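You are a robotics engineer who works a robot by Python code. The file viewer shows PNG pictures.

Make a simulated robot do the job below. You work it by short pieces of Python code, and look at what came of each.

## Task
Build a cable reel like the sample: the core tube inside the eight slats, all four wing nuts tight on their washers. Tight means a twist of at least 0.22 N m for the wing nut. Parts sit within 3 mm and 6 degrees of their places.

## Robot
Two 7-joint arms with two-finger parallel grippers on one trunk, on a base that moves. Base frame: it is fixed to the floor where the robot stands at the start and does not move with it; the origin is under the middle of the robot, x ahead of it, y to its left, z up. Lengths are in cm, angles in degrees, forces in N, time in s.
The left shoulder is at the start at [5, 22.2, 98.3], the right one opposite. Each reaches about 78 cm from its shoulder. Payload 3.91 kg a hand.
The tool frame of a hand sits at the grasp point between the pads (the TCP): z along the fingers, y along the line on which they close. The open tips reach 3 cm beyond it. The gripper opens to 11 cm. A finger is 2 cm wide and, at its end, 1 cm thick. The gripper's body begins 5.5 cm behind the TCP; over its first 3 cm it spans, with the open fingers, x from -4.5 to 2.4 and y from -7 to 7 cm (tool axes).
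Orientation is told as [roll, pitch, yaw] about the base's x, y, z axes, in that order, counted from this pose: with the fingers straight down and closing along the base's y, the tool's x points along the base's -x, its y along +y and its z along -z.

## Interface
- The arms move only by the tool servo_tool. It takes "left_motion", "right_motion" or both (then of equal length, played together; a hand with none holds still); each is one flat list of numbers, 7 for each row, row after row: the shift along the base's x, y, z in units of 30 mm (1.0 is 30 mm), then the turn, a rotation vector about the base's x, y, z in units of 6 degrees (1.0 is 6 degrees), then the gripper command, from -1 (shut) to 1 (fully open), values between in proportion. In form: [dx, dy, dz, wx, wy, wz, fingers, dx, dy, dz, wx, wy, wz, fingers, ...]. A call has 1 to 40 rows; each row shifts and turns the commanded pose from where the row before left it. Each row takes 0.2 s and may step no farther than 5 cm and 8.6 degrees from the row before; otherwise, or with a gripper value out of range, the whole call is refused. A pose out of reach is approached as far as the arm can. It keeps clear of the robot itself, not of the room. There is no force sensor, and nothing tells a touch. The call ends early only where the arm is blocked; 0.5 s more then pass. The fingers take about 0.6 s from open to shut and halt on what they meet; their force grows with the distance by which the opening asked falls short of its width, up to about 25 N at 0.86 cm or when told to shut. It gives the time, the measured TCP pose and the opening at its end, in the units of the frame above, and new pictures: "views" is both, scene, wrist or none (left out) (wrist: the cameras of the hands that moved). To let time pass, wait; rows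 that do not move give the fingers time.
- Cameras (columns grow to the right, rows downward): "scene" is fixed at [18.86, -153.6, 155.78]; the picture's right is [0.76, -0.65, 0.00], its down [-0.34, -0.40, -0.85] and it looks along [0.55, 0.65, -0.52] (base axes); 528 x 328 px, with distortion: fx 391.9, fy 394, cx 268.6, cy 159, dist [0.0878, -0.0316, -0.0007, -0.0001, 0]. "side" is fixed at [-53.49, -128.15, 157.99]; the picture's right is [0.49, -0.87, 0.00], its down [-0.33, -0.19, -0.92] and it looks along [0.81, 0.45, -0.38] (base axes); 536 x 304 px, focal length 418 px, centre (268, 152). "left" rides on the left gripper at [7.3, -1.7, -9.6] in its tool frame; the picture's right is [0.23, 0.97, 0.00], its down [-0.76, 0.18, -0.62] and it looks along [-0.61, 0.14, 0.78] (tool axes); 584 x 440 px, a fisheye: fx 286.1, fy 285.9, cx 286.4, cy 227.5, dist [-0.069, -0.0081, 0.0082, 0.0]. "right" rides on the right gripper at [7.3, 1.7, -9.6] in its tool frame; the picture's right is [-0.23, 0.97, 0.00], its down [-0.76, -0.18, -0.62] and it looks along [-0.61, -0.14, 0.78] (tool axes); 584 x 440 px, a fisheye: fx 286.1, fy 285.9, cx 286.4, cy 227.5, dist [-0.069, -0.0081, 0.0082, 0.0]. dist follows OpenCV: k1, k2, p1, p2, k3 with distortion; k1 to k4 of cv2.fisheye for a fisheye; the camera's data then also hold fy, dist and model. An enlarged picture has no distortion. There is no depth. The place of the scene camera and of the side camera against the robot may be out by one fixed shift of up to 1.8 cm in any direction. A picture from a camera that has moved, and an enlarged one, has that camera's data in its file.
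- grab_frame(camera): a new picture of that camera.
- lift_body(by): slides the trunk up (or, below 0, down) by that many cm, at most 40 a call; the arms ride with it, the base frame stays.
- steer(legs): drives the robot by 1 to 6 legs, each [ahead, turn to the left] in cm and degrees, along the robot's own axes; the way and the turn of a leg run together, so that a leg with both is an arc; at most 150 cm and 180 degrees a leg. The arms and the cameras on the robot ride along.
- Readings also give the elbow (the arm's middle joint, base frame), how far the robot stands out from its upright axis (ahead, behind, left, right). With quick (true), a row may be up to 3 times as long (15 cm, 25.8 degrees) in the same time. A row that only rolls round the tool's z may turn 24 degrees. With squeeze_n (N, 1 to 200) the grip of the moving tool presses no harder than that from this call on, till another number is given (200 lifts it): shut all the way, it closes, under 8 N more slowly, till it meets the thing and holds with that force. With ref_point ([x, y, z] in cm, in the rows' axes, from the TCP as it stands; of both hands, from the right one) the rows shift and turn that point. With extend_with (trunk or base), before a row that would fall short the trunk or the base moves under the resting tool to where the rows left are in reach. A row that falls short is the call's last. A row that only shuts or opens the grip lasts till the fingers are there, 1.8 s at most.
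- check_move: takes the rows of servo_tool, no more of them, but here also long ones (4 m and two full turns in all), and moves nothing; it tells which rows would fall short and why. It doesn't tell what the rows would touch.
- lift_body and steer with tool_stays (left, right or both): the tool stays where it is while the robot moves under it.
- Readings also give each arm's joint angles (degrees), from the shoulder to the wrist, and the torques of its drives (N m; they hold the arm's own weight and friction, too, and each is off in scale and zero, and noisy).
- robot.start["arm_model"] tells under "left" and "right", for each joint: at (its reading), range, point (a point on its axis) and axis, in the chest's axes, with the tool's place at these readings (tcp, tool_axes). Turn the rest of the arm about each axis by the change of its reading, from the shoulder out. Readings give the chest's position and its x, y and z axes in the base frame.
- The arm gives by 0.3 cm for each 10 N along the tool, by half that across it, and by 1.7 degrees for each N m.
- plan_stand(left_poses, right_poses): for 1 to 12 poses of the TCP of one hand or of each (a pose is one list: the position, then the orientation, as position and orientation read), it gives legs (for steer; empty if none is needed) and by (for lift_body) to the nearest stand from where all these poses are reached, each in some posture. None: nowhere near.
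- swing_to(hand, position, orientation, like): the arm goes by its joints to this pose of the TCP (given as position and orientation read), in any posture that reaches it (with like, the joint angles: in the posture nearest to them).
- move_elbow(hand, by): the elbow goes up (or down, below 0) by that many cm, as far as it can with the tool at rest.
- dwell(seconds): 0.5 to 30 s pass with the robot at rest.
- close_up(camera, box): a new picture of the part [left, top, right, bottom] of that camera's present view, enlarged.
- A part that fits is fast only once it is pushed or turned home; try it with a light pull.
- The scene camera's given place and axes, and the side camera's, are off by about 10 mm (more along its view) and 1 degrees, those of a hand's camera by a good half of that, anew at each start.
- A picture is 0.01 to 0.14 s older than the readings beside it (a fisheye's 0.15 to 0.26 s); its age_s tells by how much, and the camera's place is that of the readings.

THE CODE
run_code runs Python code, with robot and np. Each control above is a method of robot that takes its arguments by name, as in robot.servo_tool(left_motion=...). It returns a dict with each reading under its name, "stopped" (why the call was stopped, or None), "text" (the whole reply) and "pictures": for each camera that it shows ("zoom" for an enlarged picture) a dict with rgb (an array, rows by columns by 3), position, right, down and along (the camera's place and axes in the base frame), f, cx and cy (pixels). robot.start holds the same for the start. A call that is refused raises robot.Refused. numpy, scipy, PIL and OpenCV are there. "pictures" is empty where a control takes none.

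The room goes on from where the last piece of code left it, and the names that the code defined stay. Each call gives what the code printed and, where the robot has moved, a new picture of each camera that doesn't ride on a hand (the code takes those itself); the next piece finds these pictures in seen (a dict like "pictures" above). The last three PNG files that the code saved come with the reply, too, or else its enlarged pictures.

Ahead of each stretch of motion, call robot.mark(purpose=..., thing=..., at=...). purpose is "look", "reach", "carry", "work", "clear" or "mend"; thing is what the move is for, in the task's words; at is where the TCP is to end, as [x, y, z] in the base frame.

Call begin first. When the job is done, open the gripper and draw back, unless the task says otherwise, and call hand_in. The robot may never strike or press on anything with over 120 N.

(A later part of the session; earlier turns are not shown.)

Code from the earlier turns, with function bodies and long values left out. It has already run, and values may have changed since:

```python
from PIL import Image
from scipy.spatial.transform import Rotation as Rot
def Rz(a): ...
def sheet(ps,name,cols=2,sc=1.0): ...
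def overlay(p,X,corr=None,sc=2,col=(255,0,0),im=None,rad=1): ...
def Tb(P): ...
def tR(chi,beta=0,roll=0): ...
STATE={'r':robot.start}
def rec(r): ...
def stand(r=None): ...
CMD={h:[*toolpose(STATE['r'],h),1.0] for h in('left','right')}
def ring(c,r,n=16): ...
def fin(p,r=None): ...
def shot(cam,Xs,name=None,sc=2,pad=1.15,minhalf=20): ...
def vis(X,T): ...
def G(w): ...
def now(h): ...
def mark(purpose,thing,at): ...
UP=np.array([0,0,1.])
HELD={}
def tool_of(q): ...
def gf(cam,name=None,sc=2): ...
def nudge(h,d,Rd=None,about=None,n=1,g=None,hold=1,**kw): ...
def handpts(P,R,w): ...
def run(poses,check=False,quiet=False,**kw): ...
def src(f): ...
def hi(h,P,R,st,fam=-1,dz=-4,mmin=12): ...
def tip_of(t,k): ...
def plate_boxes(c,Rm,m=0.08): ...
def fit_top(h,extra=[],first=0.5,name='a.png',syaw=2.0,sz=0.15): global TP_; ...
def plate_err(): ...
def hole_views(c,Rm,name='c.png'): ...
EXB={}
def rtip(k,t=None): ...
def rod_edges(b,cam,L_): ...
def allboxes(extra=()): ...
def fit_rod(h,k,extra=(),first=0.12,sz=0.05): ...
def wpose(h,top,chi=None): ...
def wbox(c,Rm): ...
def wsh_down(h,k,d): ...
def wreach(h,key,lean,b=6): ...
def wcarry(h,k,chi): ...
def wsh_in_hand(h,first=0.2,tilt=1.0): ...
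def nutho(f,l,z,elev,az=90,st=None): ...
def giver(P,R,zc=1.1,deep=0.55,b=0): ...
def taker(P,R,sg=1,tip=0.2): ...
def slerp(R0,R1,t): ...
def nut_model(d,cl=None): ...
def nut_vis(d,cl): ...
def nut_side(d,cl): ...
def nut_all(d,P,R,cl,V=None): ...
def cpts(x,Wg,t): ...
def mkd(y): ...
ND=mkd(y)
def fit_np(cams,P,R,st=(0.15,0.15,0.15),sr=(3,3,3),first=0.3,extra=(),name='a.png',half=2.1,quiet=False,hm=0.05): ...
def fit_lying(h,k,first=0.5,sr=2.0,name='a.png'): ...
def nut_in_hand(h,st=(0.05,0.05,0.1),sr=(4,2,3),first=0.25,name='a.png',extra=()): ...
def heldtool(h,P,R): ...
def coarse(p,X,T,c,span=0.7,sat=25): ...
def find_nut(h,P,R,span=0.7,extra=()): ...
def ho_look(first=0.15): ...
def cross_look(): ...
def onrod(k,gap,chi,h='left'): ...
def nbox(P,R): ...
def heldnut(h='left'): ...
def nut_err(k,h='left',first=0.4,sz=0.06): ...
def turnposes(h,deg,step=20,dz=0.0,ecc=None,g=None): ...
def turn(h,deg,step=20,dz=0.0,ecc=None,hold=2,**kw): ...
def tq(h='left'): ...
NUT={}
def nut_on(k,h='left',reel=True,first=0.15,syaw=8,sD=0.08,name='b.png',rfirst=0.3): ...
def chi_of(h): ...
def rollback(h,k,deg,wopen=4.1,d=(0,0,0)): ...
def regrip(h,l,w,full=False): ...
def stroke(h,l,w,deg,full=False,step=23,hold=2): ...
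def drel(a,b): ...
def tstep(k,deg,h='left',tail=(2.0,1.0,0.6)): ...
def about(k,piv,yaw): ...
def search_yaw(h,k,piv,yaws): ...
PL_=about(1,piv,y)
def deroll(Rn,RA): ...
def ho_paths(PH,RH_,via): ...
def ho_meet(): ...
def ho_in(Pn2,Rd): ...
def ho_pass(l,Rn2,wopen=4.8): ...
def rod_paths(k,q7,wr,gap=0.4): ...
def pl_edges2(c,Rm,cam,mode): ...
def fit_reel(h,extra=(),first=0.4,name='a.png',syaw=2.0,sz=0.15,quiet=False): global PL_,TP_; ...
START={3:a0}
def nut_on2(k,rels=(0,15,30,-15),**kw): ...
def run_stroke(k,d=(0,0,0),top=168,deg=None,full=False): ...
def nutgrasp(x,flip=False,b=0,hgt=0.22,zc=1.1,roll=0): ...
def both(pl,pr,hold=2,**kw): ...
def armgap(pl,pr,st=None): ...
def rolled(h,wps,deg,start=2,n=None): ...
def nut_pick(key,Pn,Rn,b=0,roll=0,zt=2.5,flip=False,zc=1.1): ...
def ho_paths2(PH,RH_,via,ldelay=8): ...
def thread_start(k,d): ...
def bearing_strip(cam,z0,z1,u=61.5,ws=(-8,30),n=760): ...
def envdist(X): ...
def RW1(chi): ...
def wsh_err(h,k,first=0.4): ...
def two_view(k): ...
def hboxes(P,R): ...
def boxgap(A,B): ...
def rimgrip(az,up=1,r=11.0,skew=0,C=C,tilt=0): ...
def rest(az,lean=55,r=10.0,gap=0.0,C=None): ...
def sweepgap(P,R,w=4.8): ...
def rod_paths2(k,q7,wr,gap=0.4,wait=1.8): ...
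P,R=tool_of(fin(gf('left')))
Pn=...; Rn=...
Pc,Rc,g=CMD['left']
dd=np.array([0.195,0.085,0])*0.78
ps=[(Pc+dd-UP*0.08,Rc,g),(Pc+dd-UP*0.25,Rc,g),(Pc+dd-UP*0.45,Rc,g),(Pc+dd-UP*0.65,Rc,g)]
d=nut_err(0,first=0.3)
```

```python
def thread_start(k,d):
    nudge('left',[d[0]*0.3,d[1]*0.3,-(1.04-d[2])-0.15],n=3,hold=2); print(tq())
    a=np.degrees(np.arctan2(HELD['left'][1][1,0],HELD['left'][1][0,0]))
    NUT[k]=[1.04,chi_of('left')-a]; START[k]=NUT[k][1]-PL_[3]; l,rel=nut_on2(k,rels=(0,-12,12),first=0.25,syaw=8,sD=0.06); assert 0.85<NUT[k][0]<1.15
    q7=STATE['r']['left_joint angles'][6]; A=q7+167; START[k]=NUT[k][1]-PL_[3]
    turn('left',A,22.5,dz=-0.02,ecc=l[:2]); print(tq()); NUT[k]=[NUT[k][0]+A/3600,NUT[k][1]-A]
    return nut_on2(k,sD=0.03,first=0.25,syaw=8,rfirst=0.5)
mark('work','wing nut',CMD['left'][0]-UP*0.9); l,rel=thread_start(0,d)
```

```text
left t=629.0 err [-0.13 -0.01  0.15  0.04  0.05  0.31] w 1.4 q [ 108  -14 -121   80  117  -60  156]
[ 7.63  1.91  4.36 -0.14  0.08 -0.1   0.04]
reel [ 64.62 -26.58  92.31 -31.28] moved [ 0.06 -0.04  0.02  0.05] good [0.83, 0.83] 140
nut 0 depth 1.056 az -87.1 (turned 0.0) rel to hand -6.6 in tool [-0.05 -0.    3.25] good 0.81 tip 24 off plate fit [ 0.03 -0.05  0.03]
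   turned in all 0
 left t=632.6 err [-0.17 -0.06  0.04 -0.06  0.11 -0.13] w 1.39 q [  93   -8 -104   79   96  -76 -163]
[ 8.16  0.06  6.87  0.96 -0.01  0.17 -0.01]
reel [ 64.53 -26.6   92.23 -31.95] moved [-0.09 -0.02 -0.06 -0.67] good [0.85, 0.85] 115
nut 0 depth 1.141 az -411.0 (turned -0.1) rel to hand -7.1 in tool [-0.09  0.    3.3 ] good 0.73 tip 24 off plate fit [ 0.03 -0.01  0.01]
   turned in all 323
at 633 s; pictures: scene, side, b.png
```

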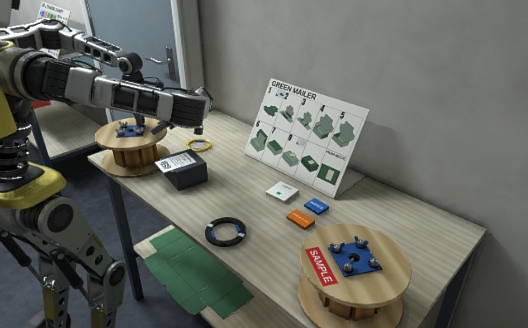

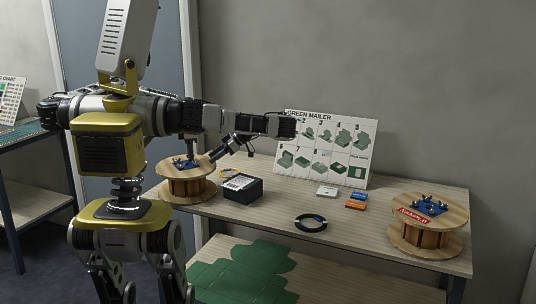

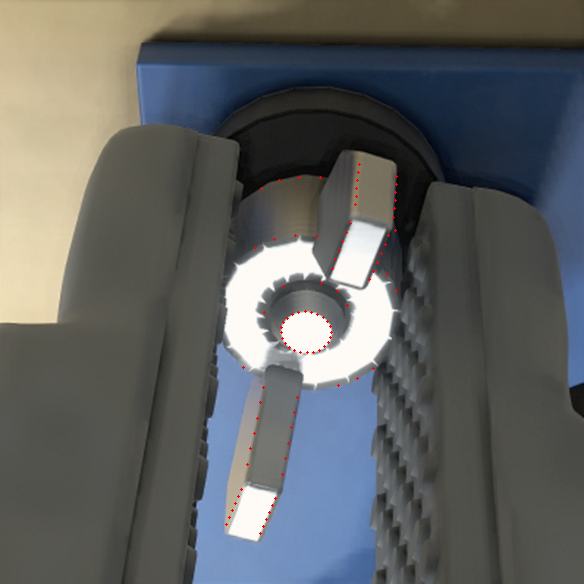

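```python
mark('work','wing nut',CMD['left'][0]); l,rel=run_stroke(0,d=UP*0.08); l,rel=run_stroke(0); l,rel=run_stroke(0); print(NUT,START,PL_)
```

```text
left t=636.9 err [-0.26  0.   -0.02  0.18  0.41  0.15] w 4.08 q [ 108  -14 -121   79  117  -61  163]
reel [ 64.52 -26.62  92.2  -31.36] moved [-0.01 -0.02 -0.09  0.59] good [0.5, 0.85] 129
nut 0 depth 1.144 az -410.1 (turned -0.0) rel to hand 22.7 in tool [ 0.04 -0.01  3.34] good 0.72 tip 24 off plate fit [ 0.04 -0.05  0.02]
   turned in all 323
 left t=641.7 err [-0.18 -0.01  0.01 -0.17  0.09  0.04] w 1.32 q [  92   -8 -104   80   95  -76 -163]
[ 8.39  0.18  6.3   0.84  0.29 -0.29  0.02]
reel [ 64.56 -26.6   92.24 -31.81] moved [ 0.04  0.02 -0.05 -0.44] good [0.78, 0.79] 114
nut 0 depth 1.235 az -739.9 (turned -0.0) rel to hand 24.4 in tool [-0.04 -0.    3.23] good 0.69 tip 19 off plate fit [ 0.05 -0.03  0.04]
   turned in all 652
 left t=645.8 err [-0.17 -0.   -0.1   0.16  0.47  0.17] w 4.14 q [ 107  -14 -121   79  116  -62  163]
reel [ 64.55 -26.63  92.22 -30.66] moved [-0.01 -0.03 -0.07  1.15] good [0.46, 0.81] 135
nut 0 depth 1.241 az -739.7 (turned -0.0) rel to hand 53.5 in tool [-0.04  0.04  3.16] good 0.77 tip 18 off plate fit [ 0.04 -0.06  0.02]
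   turned in all 653
 left t=650.6 err [-0.12 -0.09 -0.07 -0.2   0.16 -0.17] w 1.33 q [  92   -8 -104   79   95  -76 -164]
[ 8.84  0.52  7.29  1.58  0.46 -0.46 -0.04]
reel [ 64.53 -26.63  92.27 -31.79] moved [-0.02  0.   -0.02 -1.14] good [0.81, 0.81] 116
nut 0 depth 1.329 az -1100.0 (turned -0.0) rel to hand 24.7 in tool [-0.1  -0.    3.18] good 0.70 tip 19 off plate fit [ 0.05 -0.02  0.02]
   turned in all 1012
 left t=654.9 err [-0.09 -0.02 -0.2   0.08  0.36  0.19] w 4.13 q [ 106  -14 -120   79  115  -62  164]
reel [ 64.58 -26.61  92.21 -31.19] moved [ 0.05  0.02 -0.08  0.61] good [0.52, 0.84] 135
nut 0 depth 1.341 az -1100.5 (turned -0.0) rel to hand 52.5 in tool [-0.    0.05  3.1 ] good 0.76 tip 18 off plate fit [ 0.05 -0.08  0.05]
   turned in all 1013
 left t=659.7 err [-0.1  -0.03 -0.12 -0.04  0.01 -0.24] w 1.35 q [  92   -8 -104   80   95  -76 -164]
[ 8.94 -0.61  7.45  1.5   0.39 -0.52 -0.05]
reel [ 64.51 -26.51  92.25 -32.27] moved [-0.07  0.1  -0.04 -1.08] good [0.32, 0.8] 102
nut 0 depth 1.427 az -1460.4 (turned 0.0) rel to hand 24.9 in tool [-0.13  0.    3.25] good 0.72 tip 21 off plate fit [ 0.03 -0.03  0.01]
   turned in all 1372
{1: [np.float64(1.4650727429809747), np.float64(-1310.0245114077259)], 3: [np.float64(1.427324762803089), np.float64(-1471.7700813231022)], 2: [np.float64(1.4201096061961558), np.float64(-1479.7656367002796)], 0: [np.float64(1.426768542818919), np.float64(-1460.389997230718)]} {3: np.float64(-77.36439519562586), 2: np.float64(-83.62368524377575), 0: np.float64(-55.85904596516935)} [ 64.514 -26.511  92.25  -32.27 ]
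at 660 s; pictures: scene, side, b.png
```

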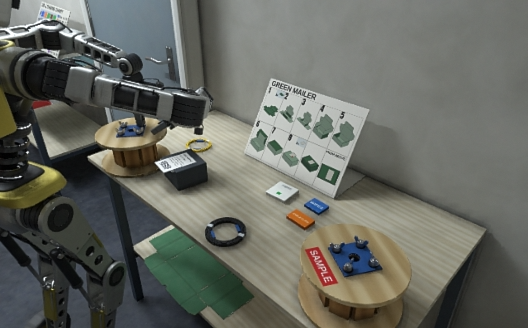

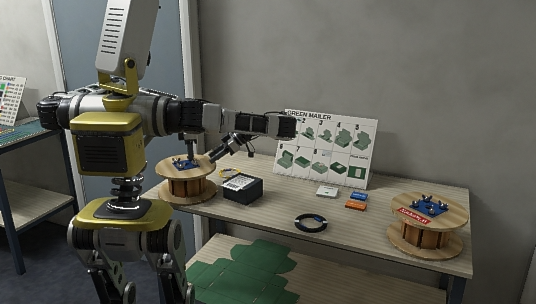

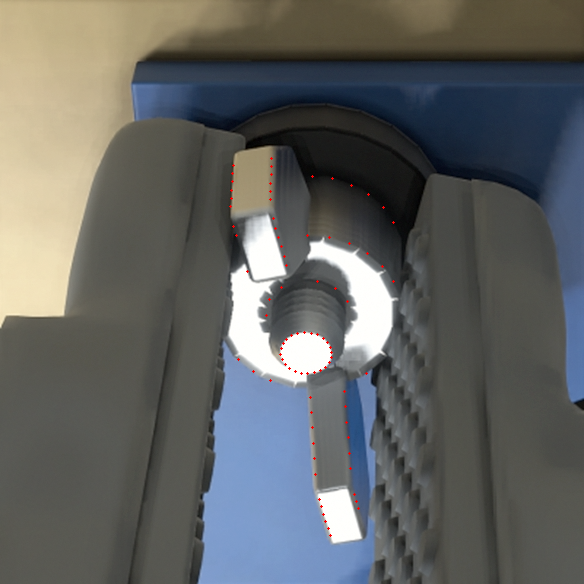

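```python
t0=tq('right'); Pc,Rc,g=CMD['right']; Pm0=now('right')[0]; mark('work','cable reel (steady it)',Pc-UP*1.55)
ps=[(Pc-UP*z,Rc,g) for z in(0.6,1.1,1.4,1.6)]; run({'right':ps+[ps[-1]]*2}); print(t0,tq('right'),now('right')[0]-Pm0)
P,R=now('right'); p=shot('right',ring(P+R@[1,0,3],4.5),minhalf=40); Image.fromarray(p['rgb']).save('a.png')
p=shot('left',ring(P+R@[1,0,3],4.5),minhalf=40) if False else None
```

```text
right t=661.0 err [ 0.16  0.13  0.42  0.51  0.25 -0.16] w 4.76 q [ 57  70 -78  99 134 -66 -95]
[ 8.46  4.55  6.09  1.33  0.73  0.01 -0.01] [ 5.43  4.09  3.34  0.24 -0.76  0.23 -0.16] [-0.027  0.023 -1.194]
at 661 s; pictures: scene, side, a.png
```

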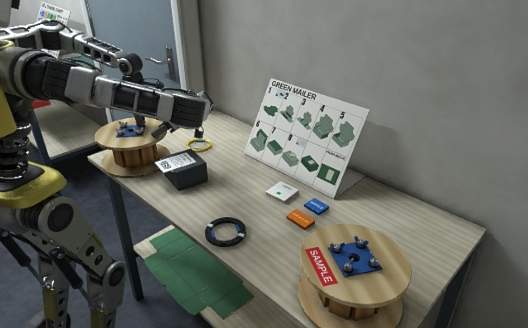

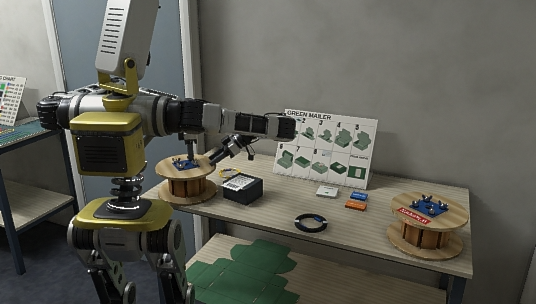

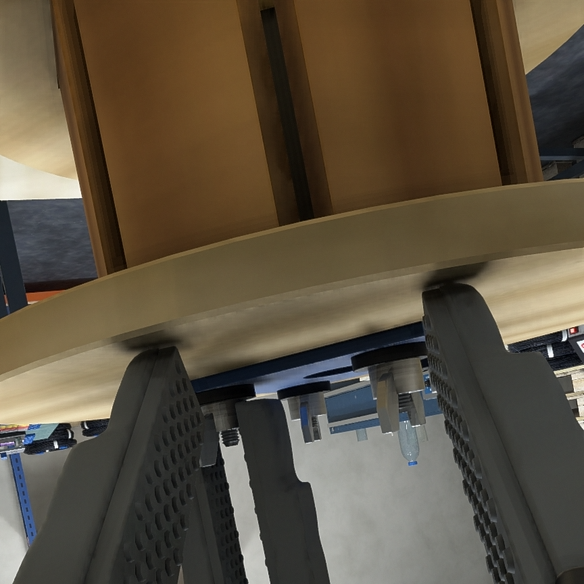

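```python
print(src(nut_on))
def grip_turn(k,l,rel,A,tail=(2.0,1.0,0.6)):
    CMDz=np.clip(3.24-l[2],-0.15,0.15); P,R,g=CMD['left']; P1=P+R@np.r_[l[0],l[1],0]*0.7+UP*CMDz*0.7
    ps=[(P1,R,G(3.0)),(P1,R,G(2.0)),(P1,R,-1)]; n=int(np.ceil((A-sum(tail))/22)); AA=np.cumsum([(A-sum(tail))/n]*n+list(tail))
    ps+=[(P1-UP*0.05*a/360,R@Rz(a),-1) for a in AA]; r=run({'left':ps}); t=tq(); y0=PL_[3]
    NUT[k]=[NUT[k][0]+A/3600*0.5,NUT[k][1]-A-max(0,rel-27)]; l,rel=nut_on2(k,rels=(0,10,-10),sD=0.02,first=0.25,syaw=8,rfirst=0.6); STATE['lastl']=l
    print('q7 %.0f torque %.2f width %.2f'%(r['left_joint angles'][6],t[6],r['left_width']),t,'dyaw',round(PL_[3]-y0,1),STATE['reelgood']); return l,rel
mark('work','wing nut',CMD['left'][0]); q7=STATE['r']['left_joint angles'][6]
rollback('left',0,168-q7); l,rel=nut_on2(0,rels=(0,),sD=0.03,first=0.25,syaw=6,rfirst=0.5); print(l,rel)
assert -30<rel<55 and np.hypot(*l[:2])<0.35 and 3.0<l[2]<3.6
l,rel=grip_turn(0,l,rel,125)
```

```text
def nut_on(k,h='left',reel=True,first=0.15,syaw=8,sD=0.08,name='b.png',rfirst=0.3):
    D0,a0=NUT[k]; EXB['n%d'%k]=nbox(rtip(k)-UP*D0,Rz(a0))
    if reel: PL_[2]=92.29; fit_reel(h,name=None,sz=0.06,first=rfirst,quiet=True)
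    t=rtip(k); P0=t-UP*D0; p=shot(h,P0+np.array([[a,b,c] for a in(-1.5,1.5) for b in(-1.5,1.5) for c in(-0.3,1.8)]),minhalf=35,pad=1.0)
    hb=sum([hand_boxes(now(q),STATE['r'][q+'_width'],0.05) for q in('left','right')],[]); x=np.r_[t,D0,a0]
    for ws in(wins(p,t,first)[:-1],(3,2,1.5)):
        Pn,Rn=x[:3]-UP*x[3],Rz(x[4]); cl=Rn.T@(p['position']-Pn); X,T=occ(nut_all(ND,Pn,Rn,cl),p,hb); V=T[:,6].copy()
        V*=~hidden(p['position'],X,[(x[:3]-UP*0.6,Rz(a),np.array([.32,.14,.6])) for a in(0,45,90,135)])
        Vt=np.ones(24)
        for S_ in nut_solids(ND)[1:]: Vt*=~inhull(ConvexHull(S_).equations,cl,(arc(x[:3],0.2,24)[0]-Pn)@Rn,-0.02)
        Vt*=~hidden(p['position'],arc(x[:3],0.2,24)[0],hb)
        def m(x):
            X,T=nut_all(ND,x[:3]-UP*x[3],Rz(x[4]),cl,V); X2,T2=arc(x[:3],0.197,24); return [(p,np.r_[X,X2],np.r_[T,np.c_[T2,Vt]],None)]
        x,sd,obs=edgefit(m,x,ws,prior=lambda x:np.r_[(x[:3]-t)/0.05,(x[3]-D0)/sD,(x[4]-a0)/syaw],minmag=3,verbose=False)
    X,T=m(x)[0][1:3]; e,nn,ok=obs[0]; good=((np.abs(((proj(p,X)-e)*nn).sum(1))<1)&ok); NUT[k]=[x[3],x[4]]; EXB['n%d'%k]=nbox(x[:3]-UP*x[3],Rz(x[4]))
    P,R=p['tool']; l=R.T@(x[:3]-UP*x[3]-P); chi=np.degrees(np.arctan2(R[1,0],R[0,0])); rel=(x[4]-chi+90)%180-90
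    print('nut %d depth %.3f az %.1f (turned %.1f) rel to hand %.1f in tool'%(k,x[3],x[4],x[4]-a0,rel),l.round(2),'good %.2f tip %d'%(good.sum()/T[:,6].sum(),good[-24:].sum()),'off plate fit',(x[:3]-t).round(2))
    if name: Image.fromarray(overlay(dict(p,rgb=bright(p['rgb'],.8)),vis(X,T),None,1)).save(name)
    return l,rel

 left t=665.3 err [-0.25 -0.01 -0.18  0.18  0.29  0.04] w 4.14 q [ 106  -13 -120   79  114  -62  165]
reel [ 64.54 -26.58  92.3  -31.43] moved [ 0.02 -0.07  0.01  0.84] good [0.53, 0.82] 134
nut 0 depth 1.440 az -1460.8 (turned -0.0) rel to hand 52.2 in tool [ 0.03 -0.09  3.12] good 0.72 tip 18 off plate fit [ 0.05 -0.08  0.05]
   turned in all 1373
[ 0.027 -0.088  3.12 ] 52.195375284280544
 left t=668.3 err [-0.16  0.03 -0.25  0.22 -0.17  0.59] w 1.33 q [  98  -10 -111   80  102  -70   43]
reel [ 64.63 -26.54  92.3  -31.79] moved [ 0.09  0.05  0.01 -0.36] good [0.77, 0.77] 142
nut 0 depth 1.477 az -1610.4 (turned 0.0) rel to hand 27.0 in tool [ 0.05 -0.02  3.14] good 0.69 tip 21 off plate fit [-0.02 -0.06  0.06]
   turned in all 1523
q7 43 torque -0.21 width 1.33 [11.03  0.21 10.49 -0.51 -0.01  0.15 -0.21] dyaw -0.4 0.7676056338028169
at 668 s; pictures: scene, side, b.png
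```

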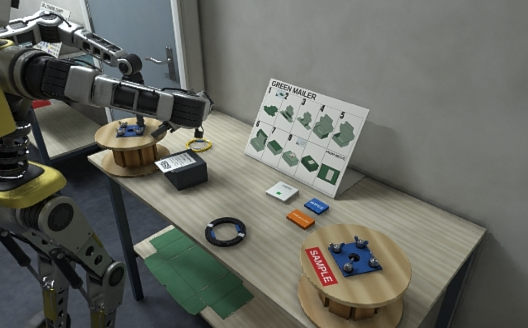

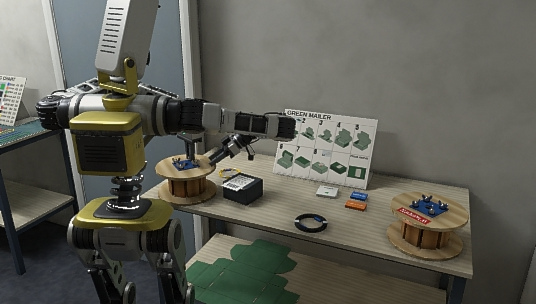

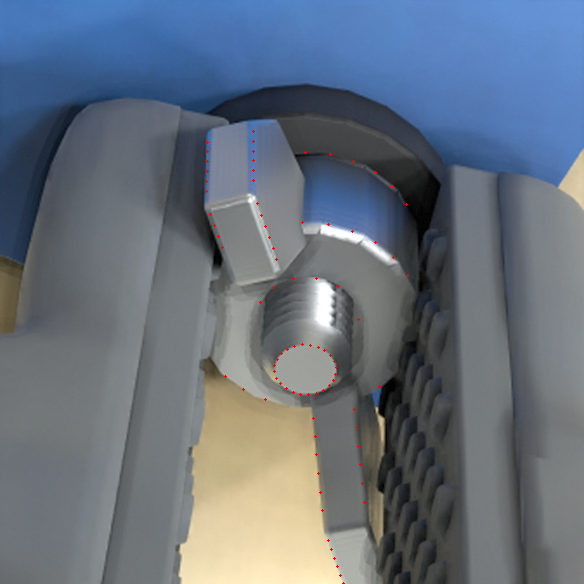

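```python
def tstep(k,deg,h='left',tail=(2.0,1.0,0.6),dz=0.0):
    y0=PL_[3]; e=np.r_[STATE.get('lastl',np.zeros(3))[:2],0]*0.5; P,R,g=CMD[h]; n=int(np.ceil((deg-sum(tail))/15)); A=np.cumsum([(deg-sum(tail))/n]*n+list(tail))
    ps=[(P+R@e-R@Rz(a)@e+UP*dz*a/deg,R@Rz(a),g) for a in A]; r=run({h:ps}); t=tq(h)
    NUT[k]=[NUT[k][0]+0.1*deg/360*0.5,NUT[k][1]-deg]; l,rel=nut_on2(k,rels=(0,10,20),rfirst=0.6,first=0.25,syaw=8,sD=0.02); STATE['lastl']=l
    print('   q7 %.0f torque %.2f width %.2f dyaw %.1f'%(r[h+'_joint angles'][6],t[6],r[h+'_width'],PL_[3]-y0),t,STATE['reelgood']); return t[6],rel
tstep(0,50,dz=0.08)
```

```text
left t=670.3 err [-0.09 -0.01 -0.32 -0.47 -0.24  0.63] w 1.35 q [  96   -9 -108   80   99  -72   -6]
reel [ 64.71 -26.6   92.32 -32.15] moved [ 0.08 -0.06  0.03 -0.36] good [0.61, 0.61] 144
nut 0 depth 1.472 az -1658.1 (turned 0.1) rel to hand 29.3 in tool [ 0.06 -0.02  3.12] good 0.66 tip 20 off plate fit [-0.02 -0.03  0.07]
   turned in all 1570
   q7 -6 torque -0.22 width 1.35 dyaw -0.4 [11.93 -0.17 11.39  1.29  0.38 -0.49 -0.22] 0.6111111111111112
at 670 s; pictures: scene, side, b.png
```

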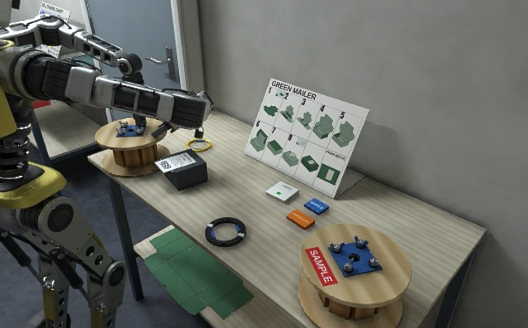

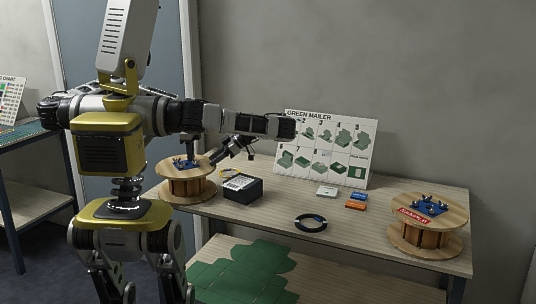

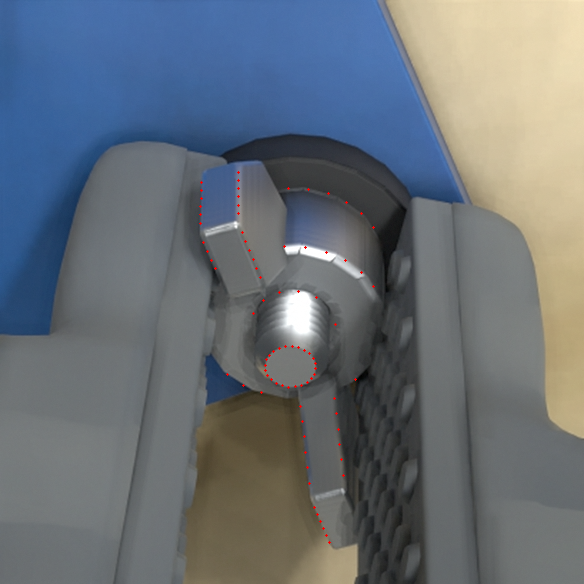

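```python
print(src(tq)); r=robot.grab_frame(camera='left'); print([k for k in r.keys()]); print(r['text'][:1500])
```

```text
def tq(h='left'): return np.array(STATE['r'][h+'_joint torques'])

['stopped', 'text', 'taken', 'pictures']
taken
at 670 s; pictures: none, as the robot has not moved
```

```python
T=[]
for i in range(5):
    r=rec(robot.dwell(seconds=0.5)); T.append(tq()); P,R=now('left'); print(tq(),r['left_width'],np.degrees(Rot.from_matrix(R@CMD['left'][1].T).as_rotvec()).round(2),r['left_joint angles'][6])
print(np.mean(T,0).round(3))
```

```text
[12.02  0.29 11.31  0.95  0.41 -0.35 -0.23] 1.35 [-0.42 -0.27  0.62] -6.4
[12.01 -0.12 11.13  0.99  0.35 -0.31 -0.22] 1.35 [-0.41 -0.27  0.56] -6.4
[11.7   0.14 11.18  0.9   0.33 -0.28 -0.16] 1.35 [-0.4  -0.3   0.51] -6.4
[11.77 -0.02 11.21  1.1   0.34 -0.33 -0.13] 1.34 [-0.38 -0.33  0.5 ] -6.4
[11.82  0.07 11.13  1.03  0.35 -0.27 -0.14] 1.34 [-0.38 -0.33  0.46] -6.5
[11.864  0.072 11.192  0.994  0.356 -0.308 -0.176]
at 673 s; pictures: scene, side
```

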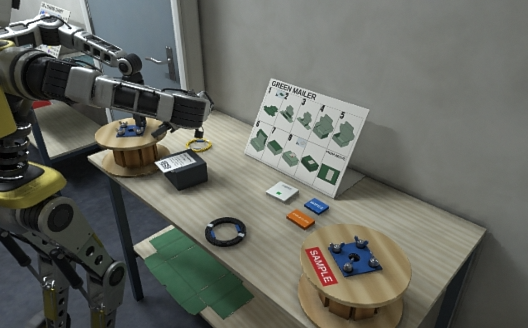

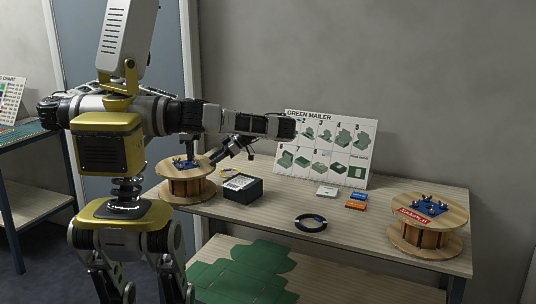

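```python
mark('work','wing nut',CMD['left'][0]); tstep(0,45,dz=0.05,tail=(3.0,1.5))
```

```text
left t=674.1 err [-0.17 -0.08 -0.41 -0.31 -0.17  0.78] w 1.36 q [  94   -8 -106   80   97  -74  -51]
reel [ 64.81 -26.38  92.29 -32.25] moved [ 0.1   0.22 -0.   -0.1 ] good [0.11, 0.11] 131
nut 0 depth 1.506 az -1683.8 (turned 0.7) rel to hand 48.5 in tool [0.47 0.01 3.25] good 0.18 tip 8 off plate fit [ 0.    0.07 -0.04]
   turned in all 1596
   q7 -51 torque -0.32 width 1.36 dyaw -0.1 [13.37 -0.5  12.48  1.15  0.17 -0.34 -0.32] 0.11450381679389313
at 674 s; pictures: scene, side, b.png
```

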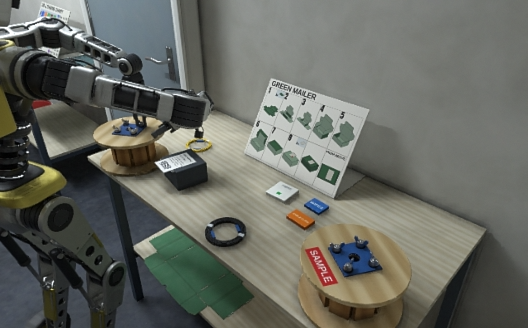

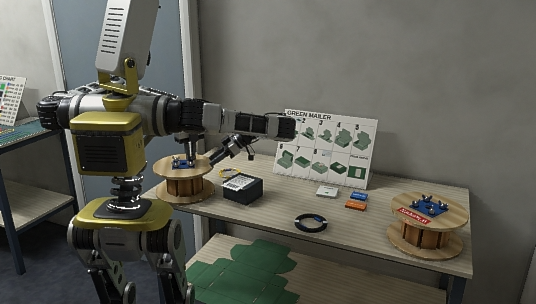

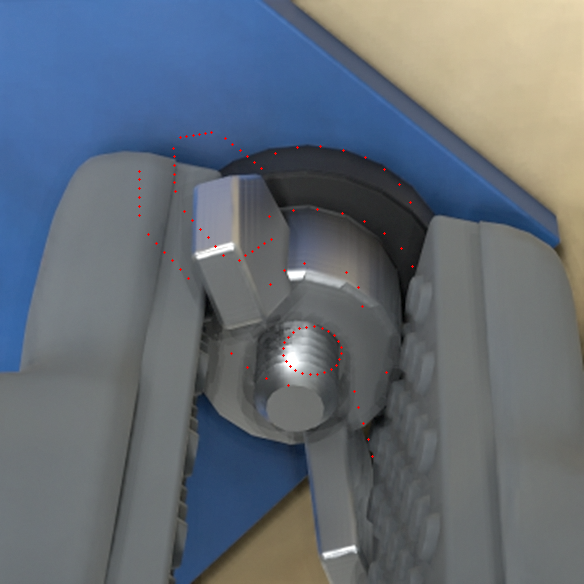

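```python
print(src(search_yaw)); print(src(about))
pl=gf('left'); pr=gf('right'); sheet([pl['rgb'],pr['rgb']],'a.png')
```

```text
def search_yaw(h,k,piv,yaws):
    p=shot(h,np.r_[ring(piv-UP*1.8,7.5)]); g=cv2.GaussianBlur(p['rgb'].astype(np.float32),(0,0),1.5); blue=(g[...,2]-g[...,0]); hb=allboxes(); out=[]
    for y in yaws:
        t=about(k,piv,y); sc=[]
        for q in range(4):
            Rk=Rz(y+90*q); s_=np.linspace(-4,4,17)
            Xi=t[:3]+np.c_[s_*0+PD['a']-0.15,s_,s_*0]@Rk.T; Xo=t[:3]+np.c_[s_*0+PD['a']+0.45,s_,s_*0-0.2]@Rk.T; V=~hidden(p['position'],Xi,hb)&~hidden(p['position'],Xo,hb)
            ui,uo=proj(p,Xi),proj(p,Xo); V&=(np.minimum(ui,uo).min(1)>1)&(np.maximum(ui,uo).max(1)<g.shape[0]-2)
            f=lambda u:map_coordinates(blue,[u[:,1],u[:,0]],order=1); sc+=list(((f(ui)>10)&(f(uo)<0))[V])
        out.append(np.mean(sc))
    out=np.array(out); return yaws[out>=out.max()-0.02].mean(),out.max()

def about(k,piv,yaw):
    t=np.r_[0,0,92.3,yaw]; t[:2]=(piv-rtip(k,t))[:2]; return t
at 674 s; pictures: a.png
```

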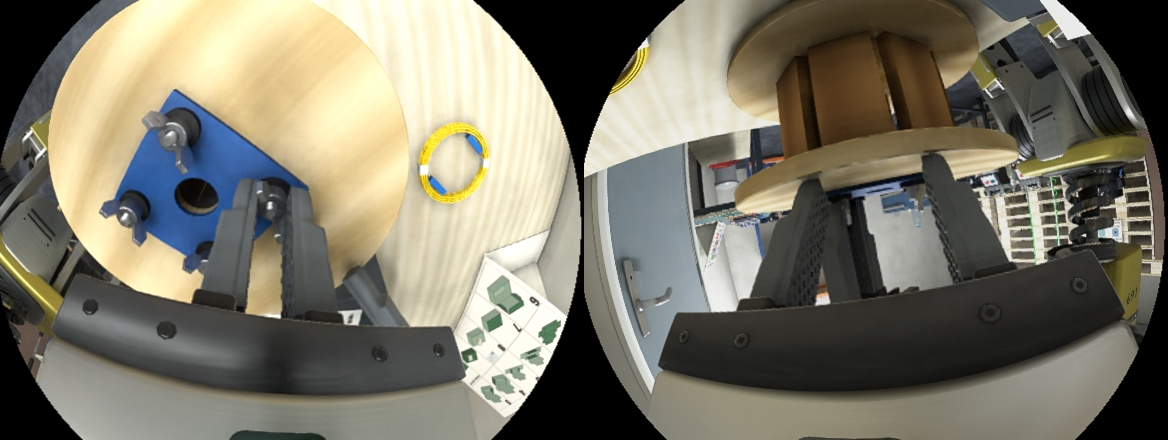

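```python
P,R=now('left'); piv=P+R@[0.03,0,3.15]+UP*1.47; print(piv,rtip(0))
y,sc=search_yaw('left',0,piv,np.arange(-75,-20,1.0)); print(y,sc)
PL_[:]=about(0,piv,y); fit_reel('left',first=0.5,name='a.png'); print(PL_,STATE['reelgood'],Tb(PL_[:3]))
NUT[0]=[1.48,-1658.1-44]; l,rel=nut_on2(0,rels=(0,8,-8),rfirst=0.4,first=0.25,syaw=8,sD=0.03)
```

```text
[ 68.754 -25.783  94.151] [ 68.931 -25.458  94.129]
-50.5 0.8285714285714286
reel [ 64.55 -25.33  92.28 -50.85] moved [ 0.    0.04 -0.02 -0.35] good [0.72, 0.52] 129
[ 64.554 -25.328  92.283 -50.851] 0.7209302325581395 [ 11.088 -14.388  92.283]
reel [ 64.56 -25.33  92.28 -50.83] moved [ 0.    0.   -0.01  0.02] good [0.73, 0.51] 127
nut 0 depth 1.496 az -1703.3 (turned 0.0) rel to hand 29.0 in tool [-0.02 -0.    3.22] good 0.73 tip 20 off plate fit [-0.02 -0.06 -0.02]
   turned in all 1597
at 674 s; pictures: a.png, b.png
```

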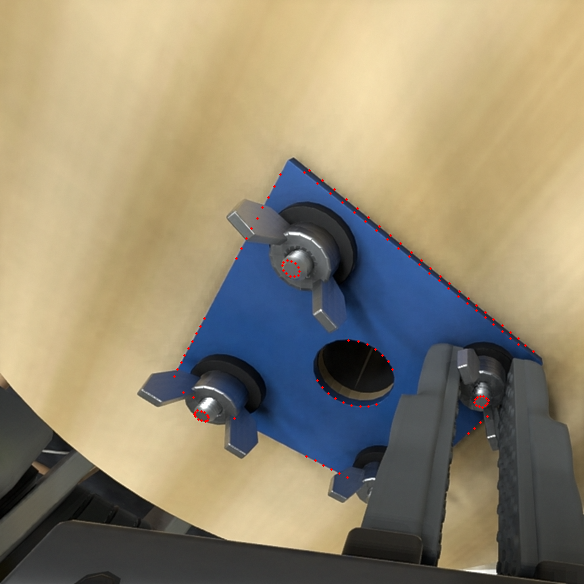

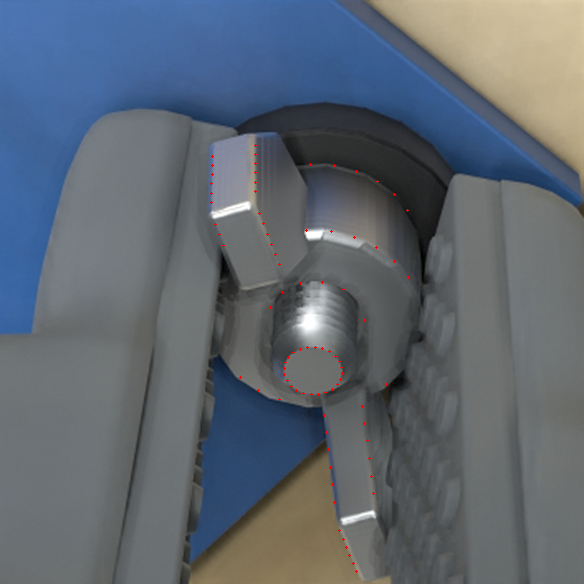

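```python
Pc,Rc,g=CMD['right']; Pl,Rl,gl=CMD['left']; P2,_=rest(-60,54,r=9.9); P2[2]=Pc[2]; print(P2-Pc,sweepgap(P2+UP*0.3,Rc))
mark('work','cable reel (steady it)',P2-UP*0.45)
pr_=[(Pc+UP*0.7,Rc,g),(Pc*0.5+P2*0.5+UP*0.85,Rc,g),(P2+UP*0.7,Rc,g),(P2+UP*0.1,Rc,g),(P2-UP*0.45,Rc,g),(P2-UP*0.45,Rc,g)]
pl_=[(Pl-UP*z,Rl,gl) for z in(0.25,0.5,0.6,0.6,0.6,0.6)]
run({'left':pl_,'right':pr_}); print(tq(),tq('right'))
mark('work','wing nut',CMD['left'][0]); STATE['lastl']=np.zeros(3); tstep(0,25,tail=(3.0,1.5))
```

```text
[-0.454  1.167  0.   ] [2.7, 7.7, 7.6, 2.6]
 left t=675.6 err [-0.1  -0.15  0.28 -0.41 -0.36  0.48] w 1.38 q [  94   -8 -106   80   97  -74  -51]
 right t=675.6 err [ 0.04  0.06  0.8   0.65  0.57 -0.2 ] w 4.75 q [ 56  68 -78 100 133 -64 -93]
[ 9.17  0.    6.33  1.5   0.27 -0.54 -0.15] [ 2.64  5.09  1.02 -0.32 -2.17  0.33 -0.37]
 left t=676.7 err [-0.09 -0.18  0.2  -0.63 -0.13  1.34] w 1.4 q [  93   -8 -106   79   97  -74  -76]
reel [ 64.66 -25.29  92.29 -52.8 ] moved [ 0.1   0.04  0.   -1.97] good [0.73, 0.41] 116
nut 0 depth 1.490 az -1726.8 (turned -0.0) rel to hand 29.8 in tool [ 0.   -0.    3.18] good 0.73 tip 19 off plate fit [-0.03 -0.04  0.02]
   turned in all 1618
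   q7 -76 torque -0.49 width 1.40 dyaw -2.0 [ 8.18 -0.34  5.51  1.98  0.1  -0.49 -0.49] 0.7327586206896551
at 677 s; pictures: scene, side, b.png
```

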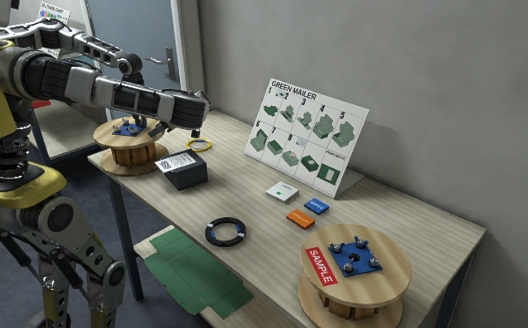

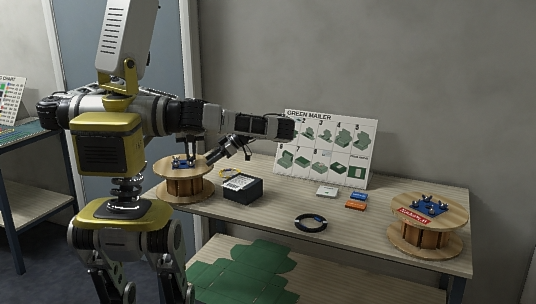

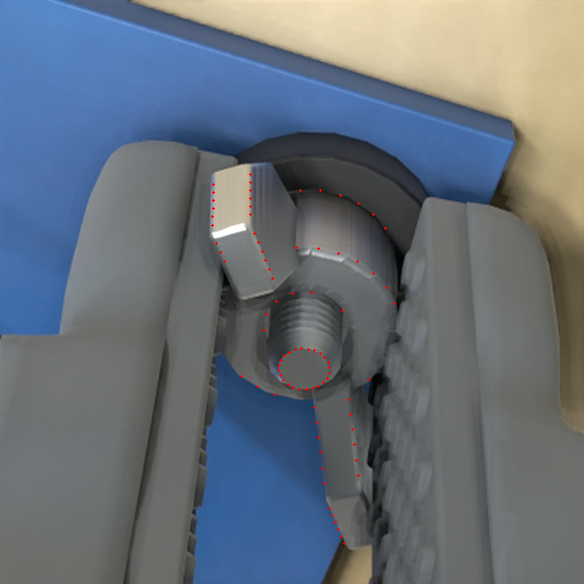

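```python
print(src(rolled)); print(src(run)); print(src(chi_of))
START[1]=260.0
NUT[2][1]=START[2]-1365+PL_[3]; NUT[3][1]=START[3]-1363+PL_[3]; NUT[1][1]=-1279.7+PL_[3]
for k in(1,2,3): EXB['n%d'%k]=nbox(rtip(k)-UP*NUT[k][0],Rz(NUT[k][1]))
p=shot('left',ring(PL_[:3]+UP,7)); X=[]
for k in range(4):
    Pn,Rn=rtip(k)-UP*NUT[k][0],Rz(NUT[k][1]); X.append(vis(*nut_all(ND,Pn,Rn,Rn.T@(p['position']-Pn))))
Image.fromarray(overlay(p,np.concatenate(X),None,2)).save('a.png'); print([Tb(rtip(k)).round(1) for k in range(4)])
```

```text
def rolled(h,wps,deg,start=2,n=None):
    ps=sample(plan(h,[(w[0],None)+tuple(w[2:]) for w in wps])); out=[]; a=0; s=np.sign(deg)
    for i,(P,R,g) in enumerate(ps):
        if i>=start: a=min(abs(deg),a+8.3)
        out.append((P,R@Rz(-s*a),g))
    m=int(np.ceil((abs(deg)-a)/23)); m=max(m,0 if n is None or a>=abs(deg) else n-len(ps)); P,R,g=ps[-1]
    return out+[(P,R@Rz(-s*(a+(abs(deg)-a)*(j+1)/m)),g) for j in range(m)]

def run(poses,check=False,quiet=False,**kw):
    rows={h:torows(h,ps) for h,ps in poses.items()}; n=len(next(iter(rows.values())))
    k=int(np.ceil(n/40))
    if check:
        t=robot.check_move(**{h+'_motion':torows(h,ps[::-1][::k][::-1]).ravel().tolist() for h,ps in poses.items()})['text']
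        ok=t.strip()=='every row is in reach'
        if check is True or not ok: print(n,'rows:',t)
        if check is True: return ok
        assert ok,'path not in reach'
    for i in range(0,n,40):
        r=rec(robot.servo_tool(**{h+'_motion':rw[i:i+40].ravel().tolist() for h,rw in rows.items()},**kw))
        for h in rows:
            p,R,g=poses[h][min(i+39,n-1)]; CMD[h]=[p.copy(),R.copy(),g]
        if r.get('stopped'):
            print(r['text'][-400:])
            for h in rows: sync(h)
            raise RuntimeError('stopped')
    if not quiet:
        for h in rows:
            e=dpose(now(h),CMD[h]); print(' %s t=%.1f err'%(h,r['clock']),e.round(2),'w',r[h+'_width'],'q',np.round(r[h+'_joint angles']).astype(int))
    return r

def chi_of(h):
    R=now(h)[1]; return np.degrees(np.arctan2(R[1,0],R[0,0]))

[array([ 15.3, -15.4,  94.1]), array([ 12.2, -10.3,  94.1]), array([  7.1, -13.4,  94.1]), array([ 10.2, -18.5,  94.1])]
at 677 s; pictures: a.png
```

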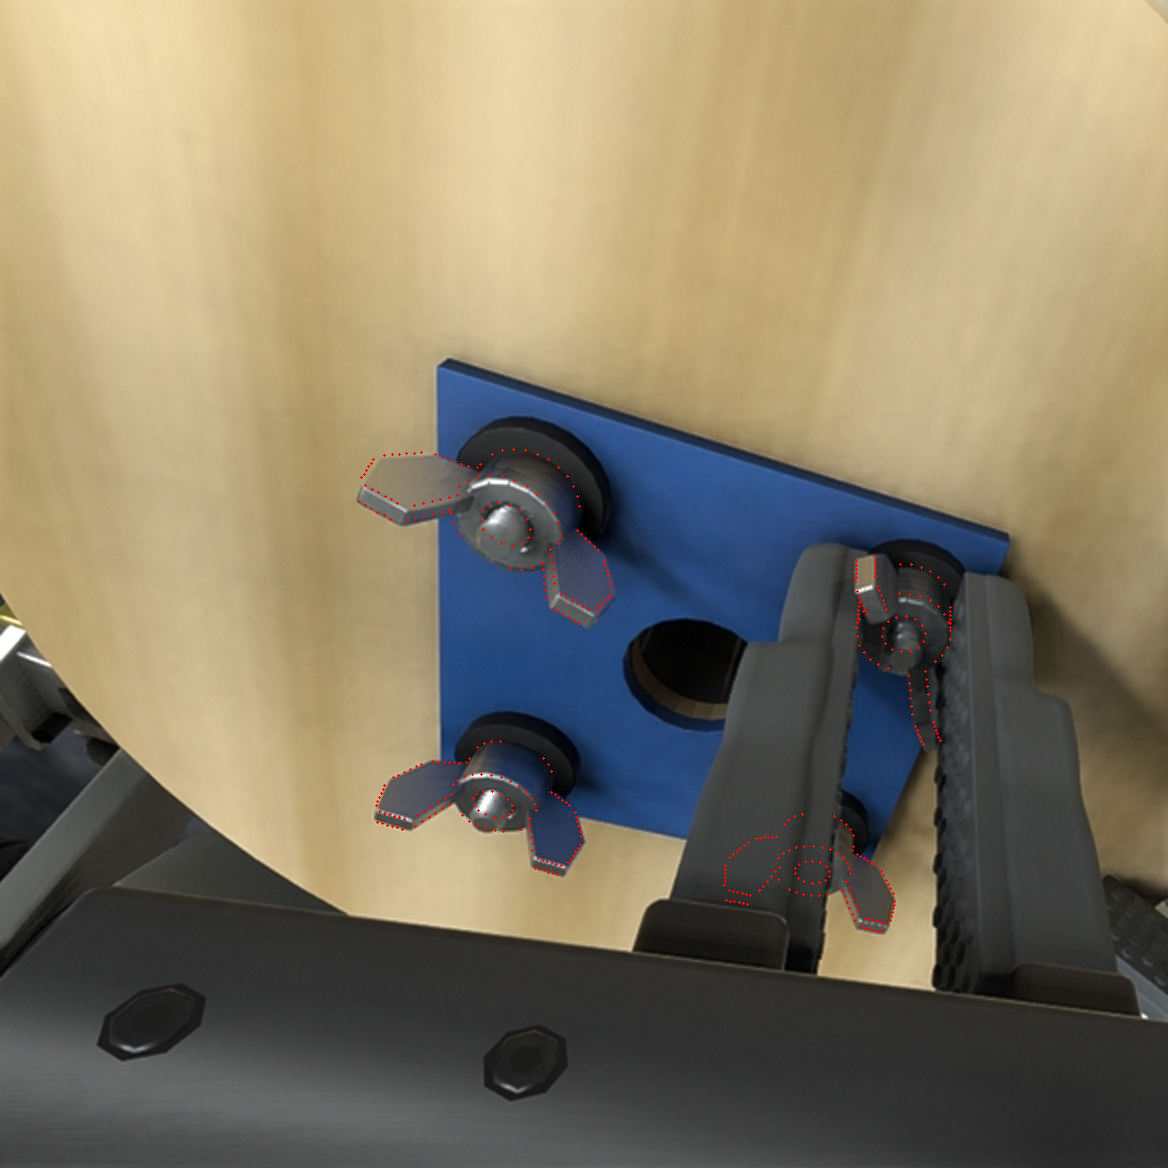

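```python
def to_nut(k,need,go=True,wopen=4.2):
    P,R,g=CMD['left']; Pm,Rm=now('left'); chi0=np.degrees(np.arctan2(R[1,0],R[0,0])); q70=STATE['r']['left_joint angles'][6]
    P1=rtip(k)-UP*NUT[k][0]+UP*3.27; st=stand(); dq=hi('left',P1,tR(200),st)[1][6]-hi('left',Pm,tR(200),st)[1][6]
    best=None
    for A in range(-40,340):
        q=q70+dq+A; rel=(NUT[k][1]-chi0-A+90)%180-90
        if q>160 or q-need-max(0,25-rel)+max(0,rel-27)<-160 or not -10<=rel<=50: continue
        c=abs(A)*0.2+abs(rel-27)
        if best is None or c<best[0]: best=(c,A,q,rel)
    _,A,q,rel=best; print('roll back',A,'q7 ->',round(q),'rel',round(rel))
    H=2.5; g1=G(wopen); wp=[(P+UP*H,None,g1,2.0),(P1+UP*H,None,g1,2.6)]
    old=CMD['left']; CMD['left']=[P,R,g1]; last=np.sign(A)*min(abs(A),16); ps=rolled('left',wp,A-last,start=2); CMD['left']=old
    Pe,Re,_=ps[-1]; R1=tR(chi0+A)
    ps=[(P,R,g1)]+ps+[(P1+UP*1.3,slerp(Re,R1,0.5),g1),(P1+UP*0.4,R1,g1),(P1,R1,g1),(P1,R1,g1),(P1,R1,g1)]
    X2,r2=handpts(*now('right'),4.8); print(len(ps),'gap to right',round(min((np.linalg.norm(handpts(p[0],p[1],wopen)[0][:,None]-X2[None],axis=2)-handpts(p[0],p[1],wopen)[1][:,None]-r2[None]).min() for p in ps),1))
    print([np.round((p[0]-P)[[0,1,2]],1).tolist() for p in ps[:10]])
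    if not go: return ps
    mark('reach','wing nut',P1); run({'left':ps}); l,rel=nut_on2(k,rels=(0,),sD=0.03,first=0.25,syaw=6,rfirst=0.5); print(tq(),STATE['reelgood']); return l,rel
ps=to_nut(2,245,go=False)
lowest=min(p[0][2]-3.1-(rtip(0)[2]+0.45) for p in ps if 0.8<np.linalg.norm((p[0]-ps[0][0])[:2]) and np.linalg.norm((p[0]-ps[-1][0])[:2])>0.8); print('tips over the wings by',round(lowest,2), ND)
assert lowest>0.2
l,rel=to_nut(2,245)
```

```text
roll back 220 q7 -> 159 rel 37
21 gap to right 2.7
[[0.0, 0.0, 0.0], [0.0, 0.0, 0.6], [-0.5, 0.1, 1.5], [-1.7, 0.2, 2.3], [-3.7, 0.4, 2.7], [-6.1, 0.7, 2.7], [-7.6, 0.9, 2.8], [-8.4, 1.0, 2.8], [-8.4, 1.0, 2.8], [-8.4, 1.0, 2.8]]
tips over the wings by 0.29 {'r': np.float64(0.7402094779608411), 'h': np.float64(0.925), 't': np.float64(0.2865535430245435), 'ch': np.float64(0.025), 'rb': np.float64(0.3385908065263803), 'W': array([[0.74 , 0.324],
       [1.296, 0.55 ],
       [1.677, 1.227],
       [1.579, 1.875],
       [1.017, 1.874],
       [0.607, 0.958]])}
roll back 220 q7 -> 159 rel 37
21 gap to right 2.7
[[0.0, 0.0, 0.0], [0.0, 0.0, 0.6], [-0.5, 0.1, 1.5], [-1.7, 0.2, 2.3], [-3.7, 0.4, 2.7], [-6.1, 0.7, 2.7], [-7.6, 0.9, 2.8], [-8.4, 1.0, 2.8], [-8.4, 1.0, 2.8], [-8.4, 1.0, 2.8]]
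 left t=682.0 err [-0.08 -0.05 -0.11  0.54  0.18 -0.12] w 4.15 q [ 108   -6 -117  102  104  -59  157]
reel [ 64.67 -25.26  92.15 -51.62] moved [ 0.01  0.03 -0.14  1.18] good [0.77, 0.77] 115
nut 2 depth 1.429 az -1501.2 (turned -0.0) rel to hand 36.9 in tool [ 0.12 -0.11  3.24] good 0.59 tip 19 off plate fit [ 0.01 -0.1   0.07]
   turned in all 1366
[ 7.75  1.48  6.44 -0.25 -0.02  0.07 -0.03] 0.7652173913043478
at 682 s; pictures: scene, side, b.png
```

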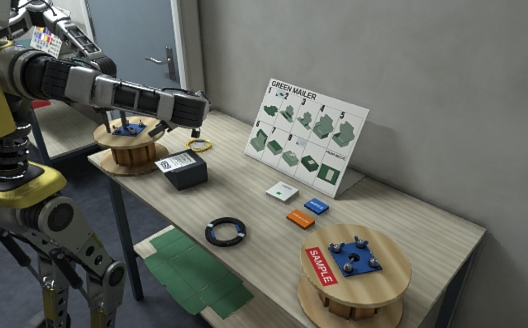

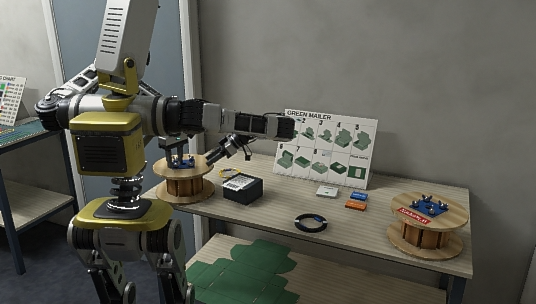

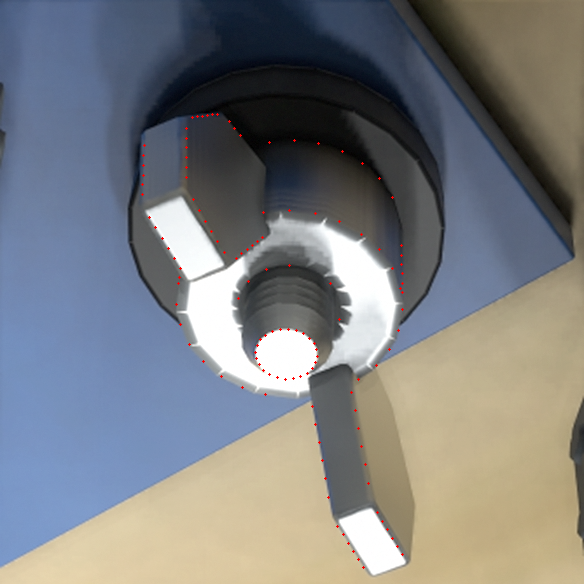

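```python
def grip_turn(k,l,rel,A,tail=(10,3.0,1.5),press=0.3):
    CMDz=np.clip(3.27-l[2],-0.15,0.15); P,R,g=CMD['left']; P1=P+R@np.r_[l[0],l[1],0]*0.7+UP*CMDz*0.7; mark('work','wing nut',P1)
    ps=[(P1,R,G(3.0)),(P1,R,G(2.0)),(P1,R,-1)]; n=int(np.ceil((A-sum(tail))/20)); AA=np.cumsum([(A-sum(tail))/n]*n+list(tail))
    ps+=[(P1-UP*min(press,0.035*(i+1)),R@Rz(a),-1) for i,a in enumerate(AA)]; r=run({'left':ps}); t=tq(); y0=PL_[3]
    NUT[k]=[NUT[k][0]+A/3600,NUT[k][1]-A-(rel-29)]; l,rel=nut_on2(k,rels=(0,10,-10),sD=0.02,first=0.25,syaw=8,rfirst=0.6); STATE['lastl']=l
    print('q7 %.0f torque %.2f width %.2f'%(r['left_joint angles'][6],t[6],r['left_width']),t,'dyaw',round(PL_[3]-y0,1),STATE['reelgood']); return l,rel
l,rel=grip_turn(2,l,rel,230)
```

```text
left t=685.9 err [-0.05 -0.03  0.11 -0.46  0.15  2.33] w 2.03 q [  99   -1 -109  103   95  -69  -70]
reel [ 64.67 -25.31  92.3  -52.84] moved [ 0.01 -0.05  0.01 -1.23] good [0.65, 0.65] 122
nut 2 depth 1.488 az -1723.9 (turned -0.0) rel to hand 41.8 in tool [ 0.1  -0.06  3.07] good 0.63 tip 17 off plate fit [ 0.04 -0.03  0.11]
   turned in all 1587
q7 -70 torque -0.92 width 2.03 [ 7.35 -1.66  7.02  3.4   0.06  0.   -0.92] dyaw -1.2 0.6475409836065574
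at 686 s; pictures: scene, side, b.png
```

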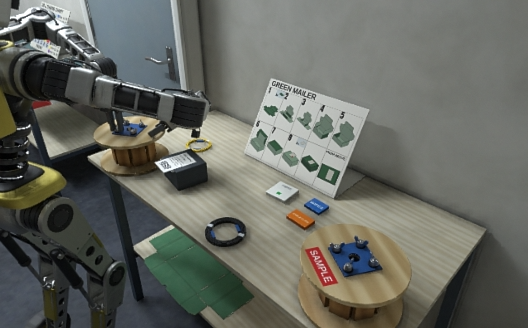

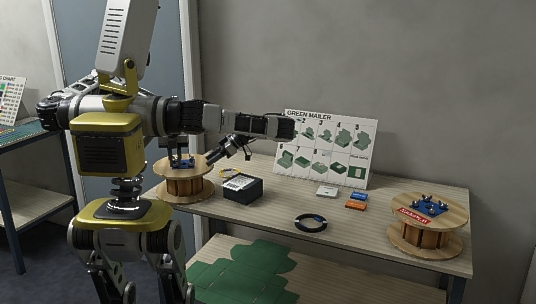

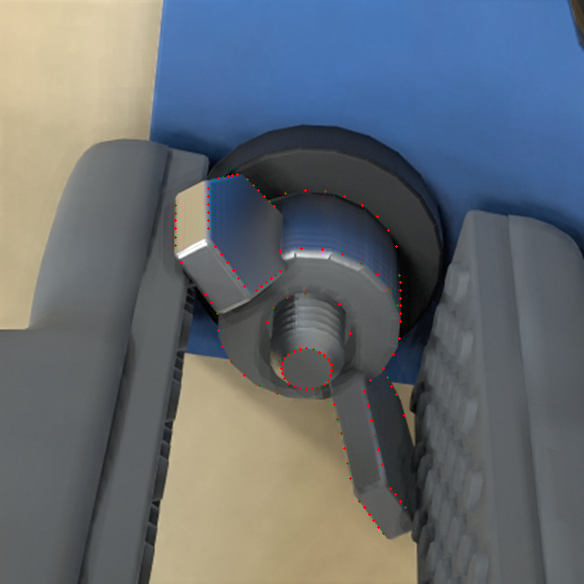

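```python
for k,tot in((1,1539.7),(3,1363)): NUT[k][1]=START[k]-tot+PL_[3]+0.5
l,rel=to_nut(1,90)
```

```text
roll back 49 q7 -> -32 rel 27
12 gap to right 8.5
[[0.0, 0.0, 0.0], [0.0, 0.0, 0.6], [0.4, 0.3, 1.4], [1.3, 1.0, 2.3], [2.9, 2.2, 2.6], [4.1, 3.2, 2.7], [4.7, 3.7, 2.7], [4.7, 3.7, 1.5], [4.7, 3.7, 0.6], [4.7, 3.7, 0.2]]
 left t=688.7 err [-0.08 -0.01 -0.11 -0.28 -0.2   0.08] w 4.22 q [  99    1 -112   94   98  -68  -34]
reel [ 64.73 -25.19  92.26 -52.69] moved [ 0.05  0.11 -0.03  0.15] good [0.85, 0.48] 75
nut 1 depth 1.480 az -1331.7 (turned -0.1) rel to hand 27.2 in tool [0.09 0.1  3.17] good 0.66 tip 18 off plate fit [ 0.   -0.06  0.05]
   turned in all 1539
[9.26 0.64 7.81 0.71 0.05 0.06 0.01] 0.8533333333333334
at 689 s; pictures: scene, side, b.png
```

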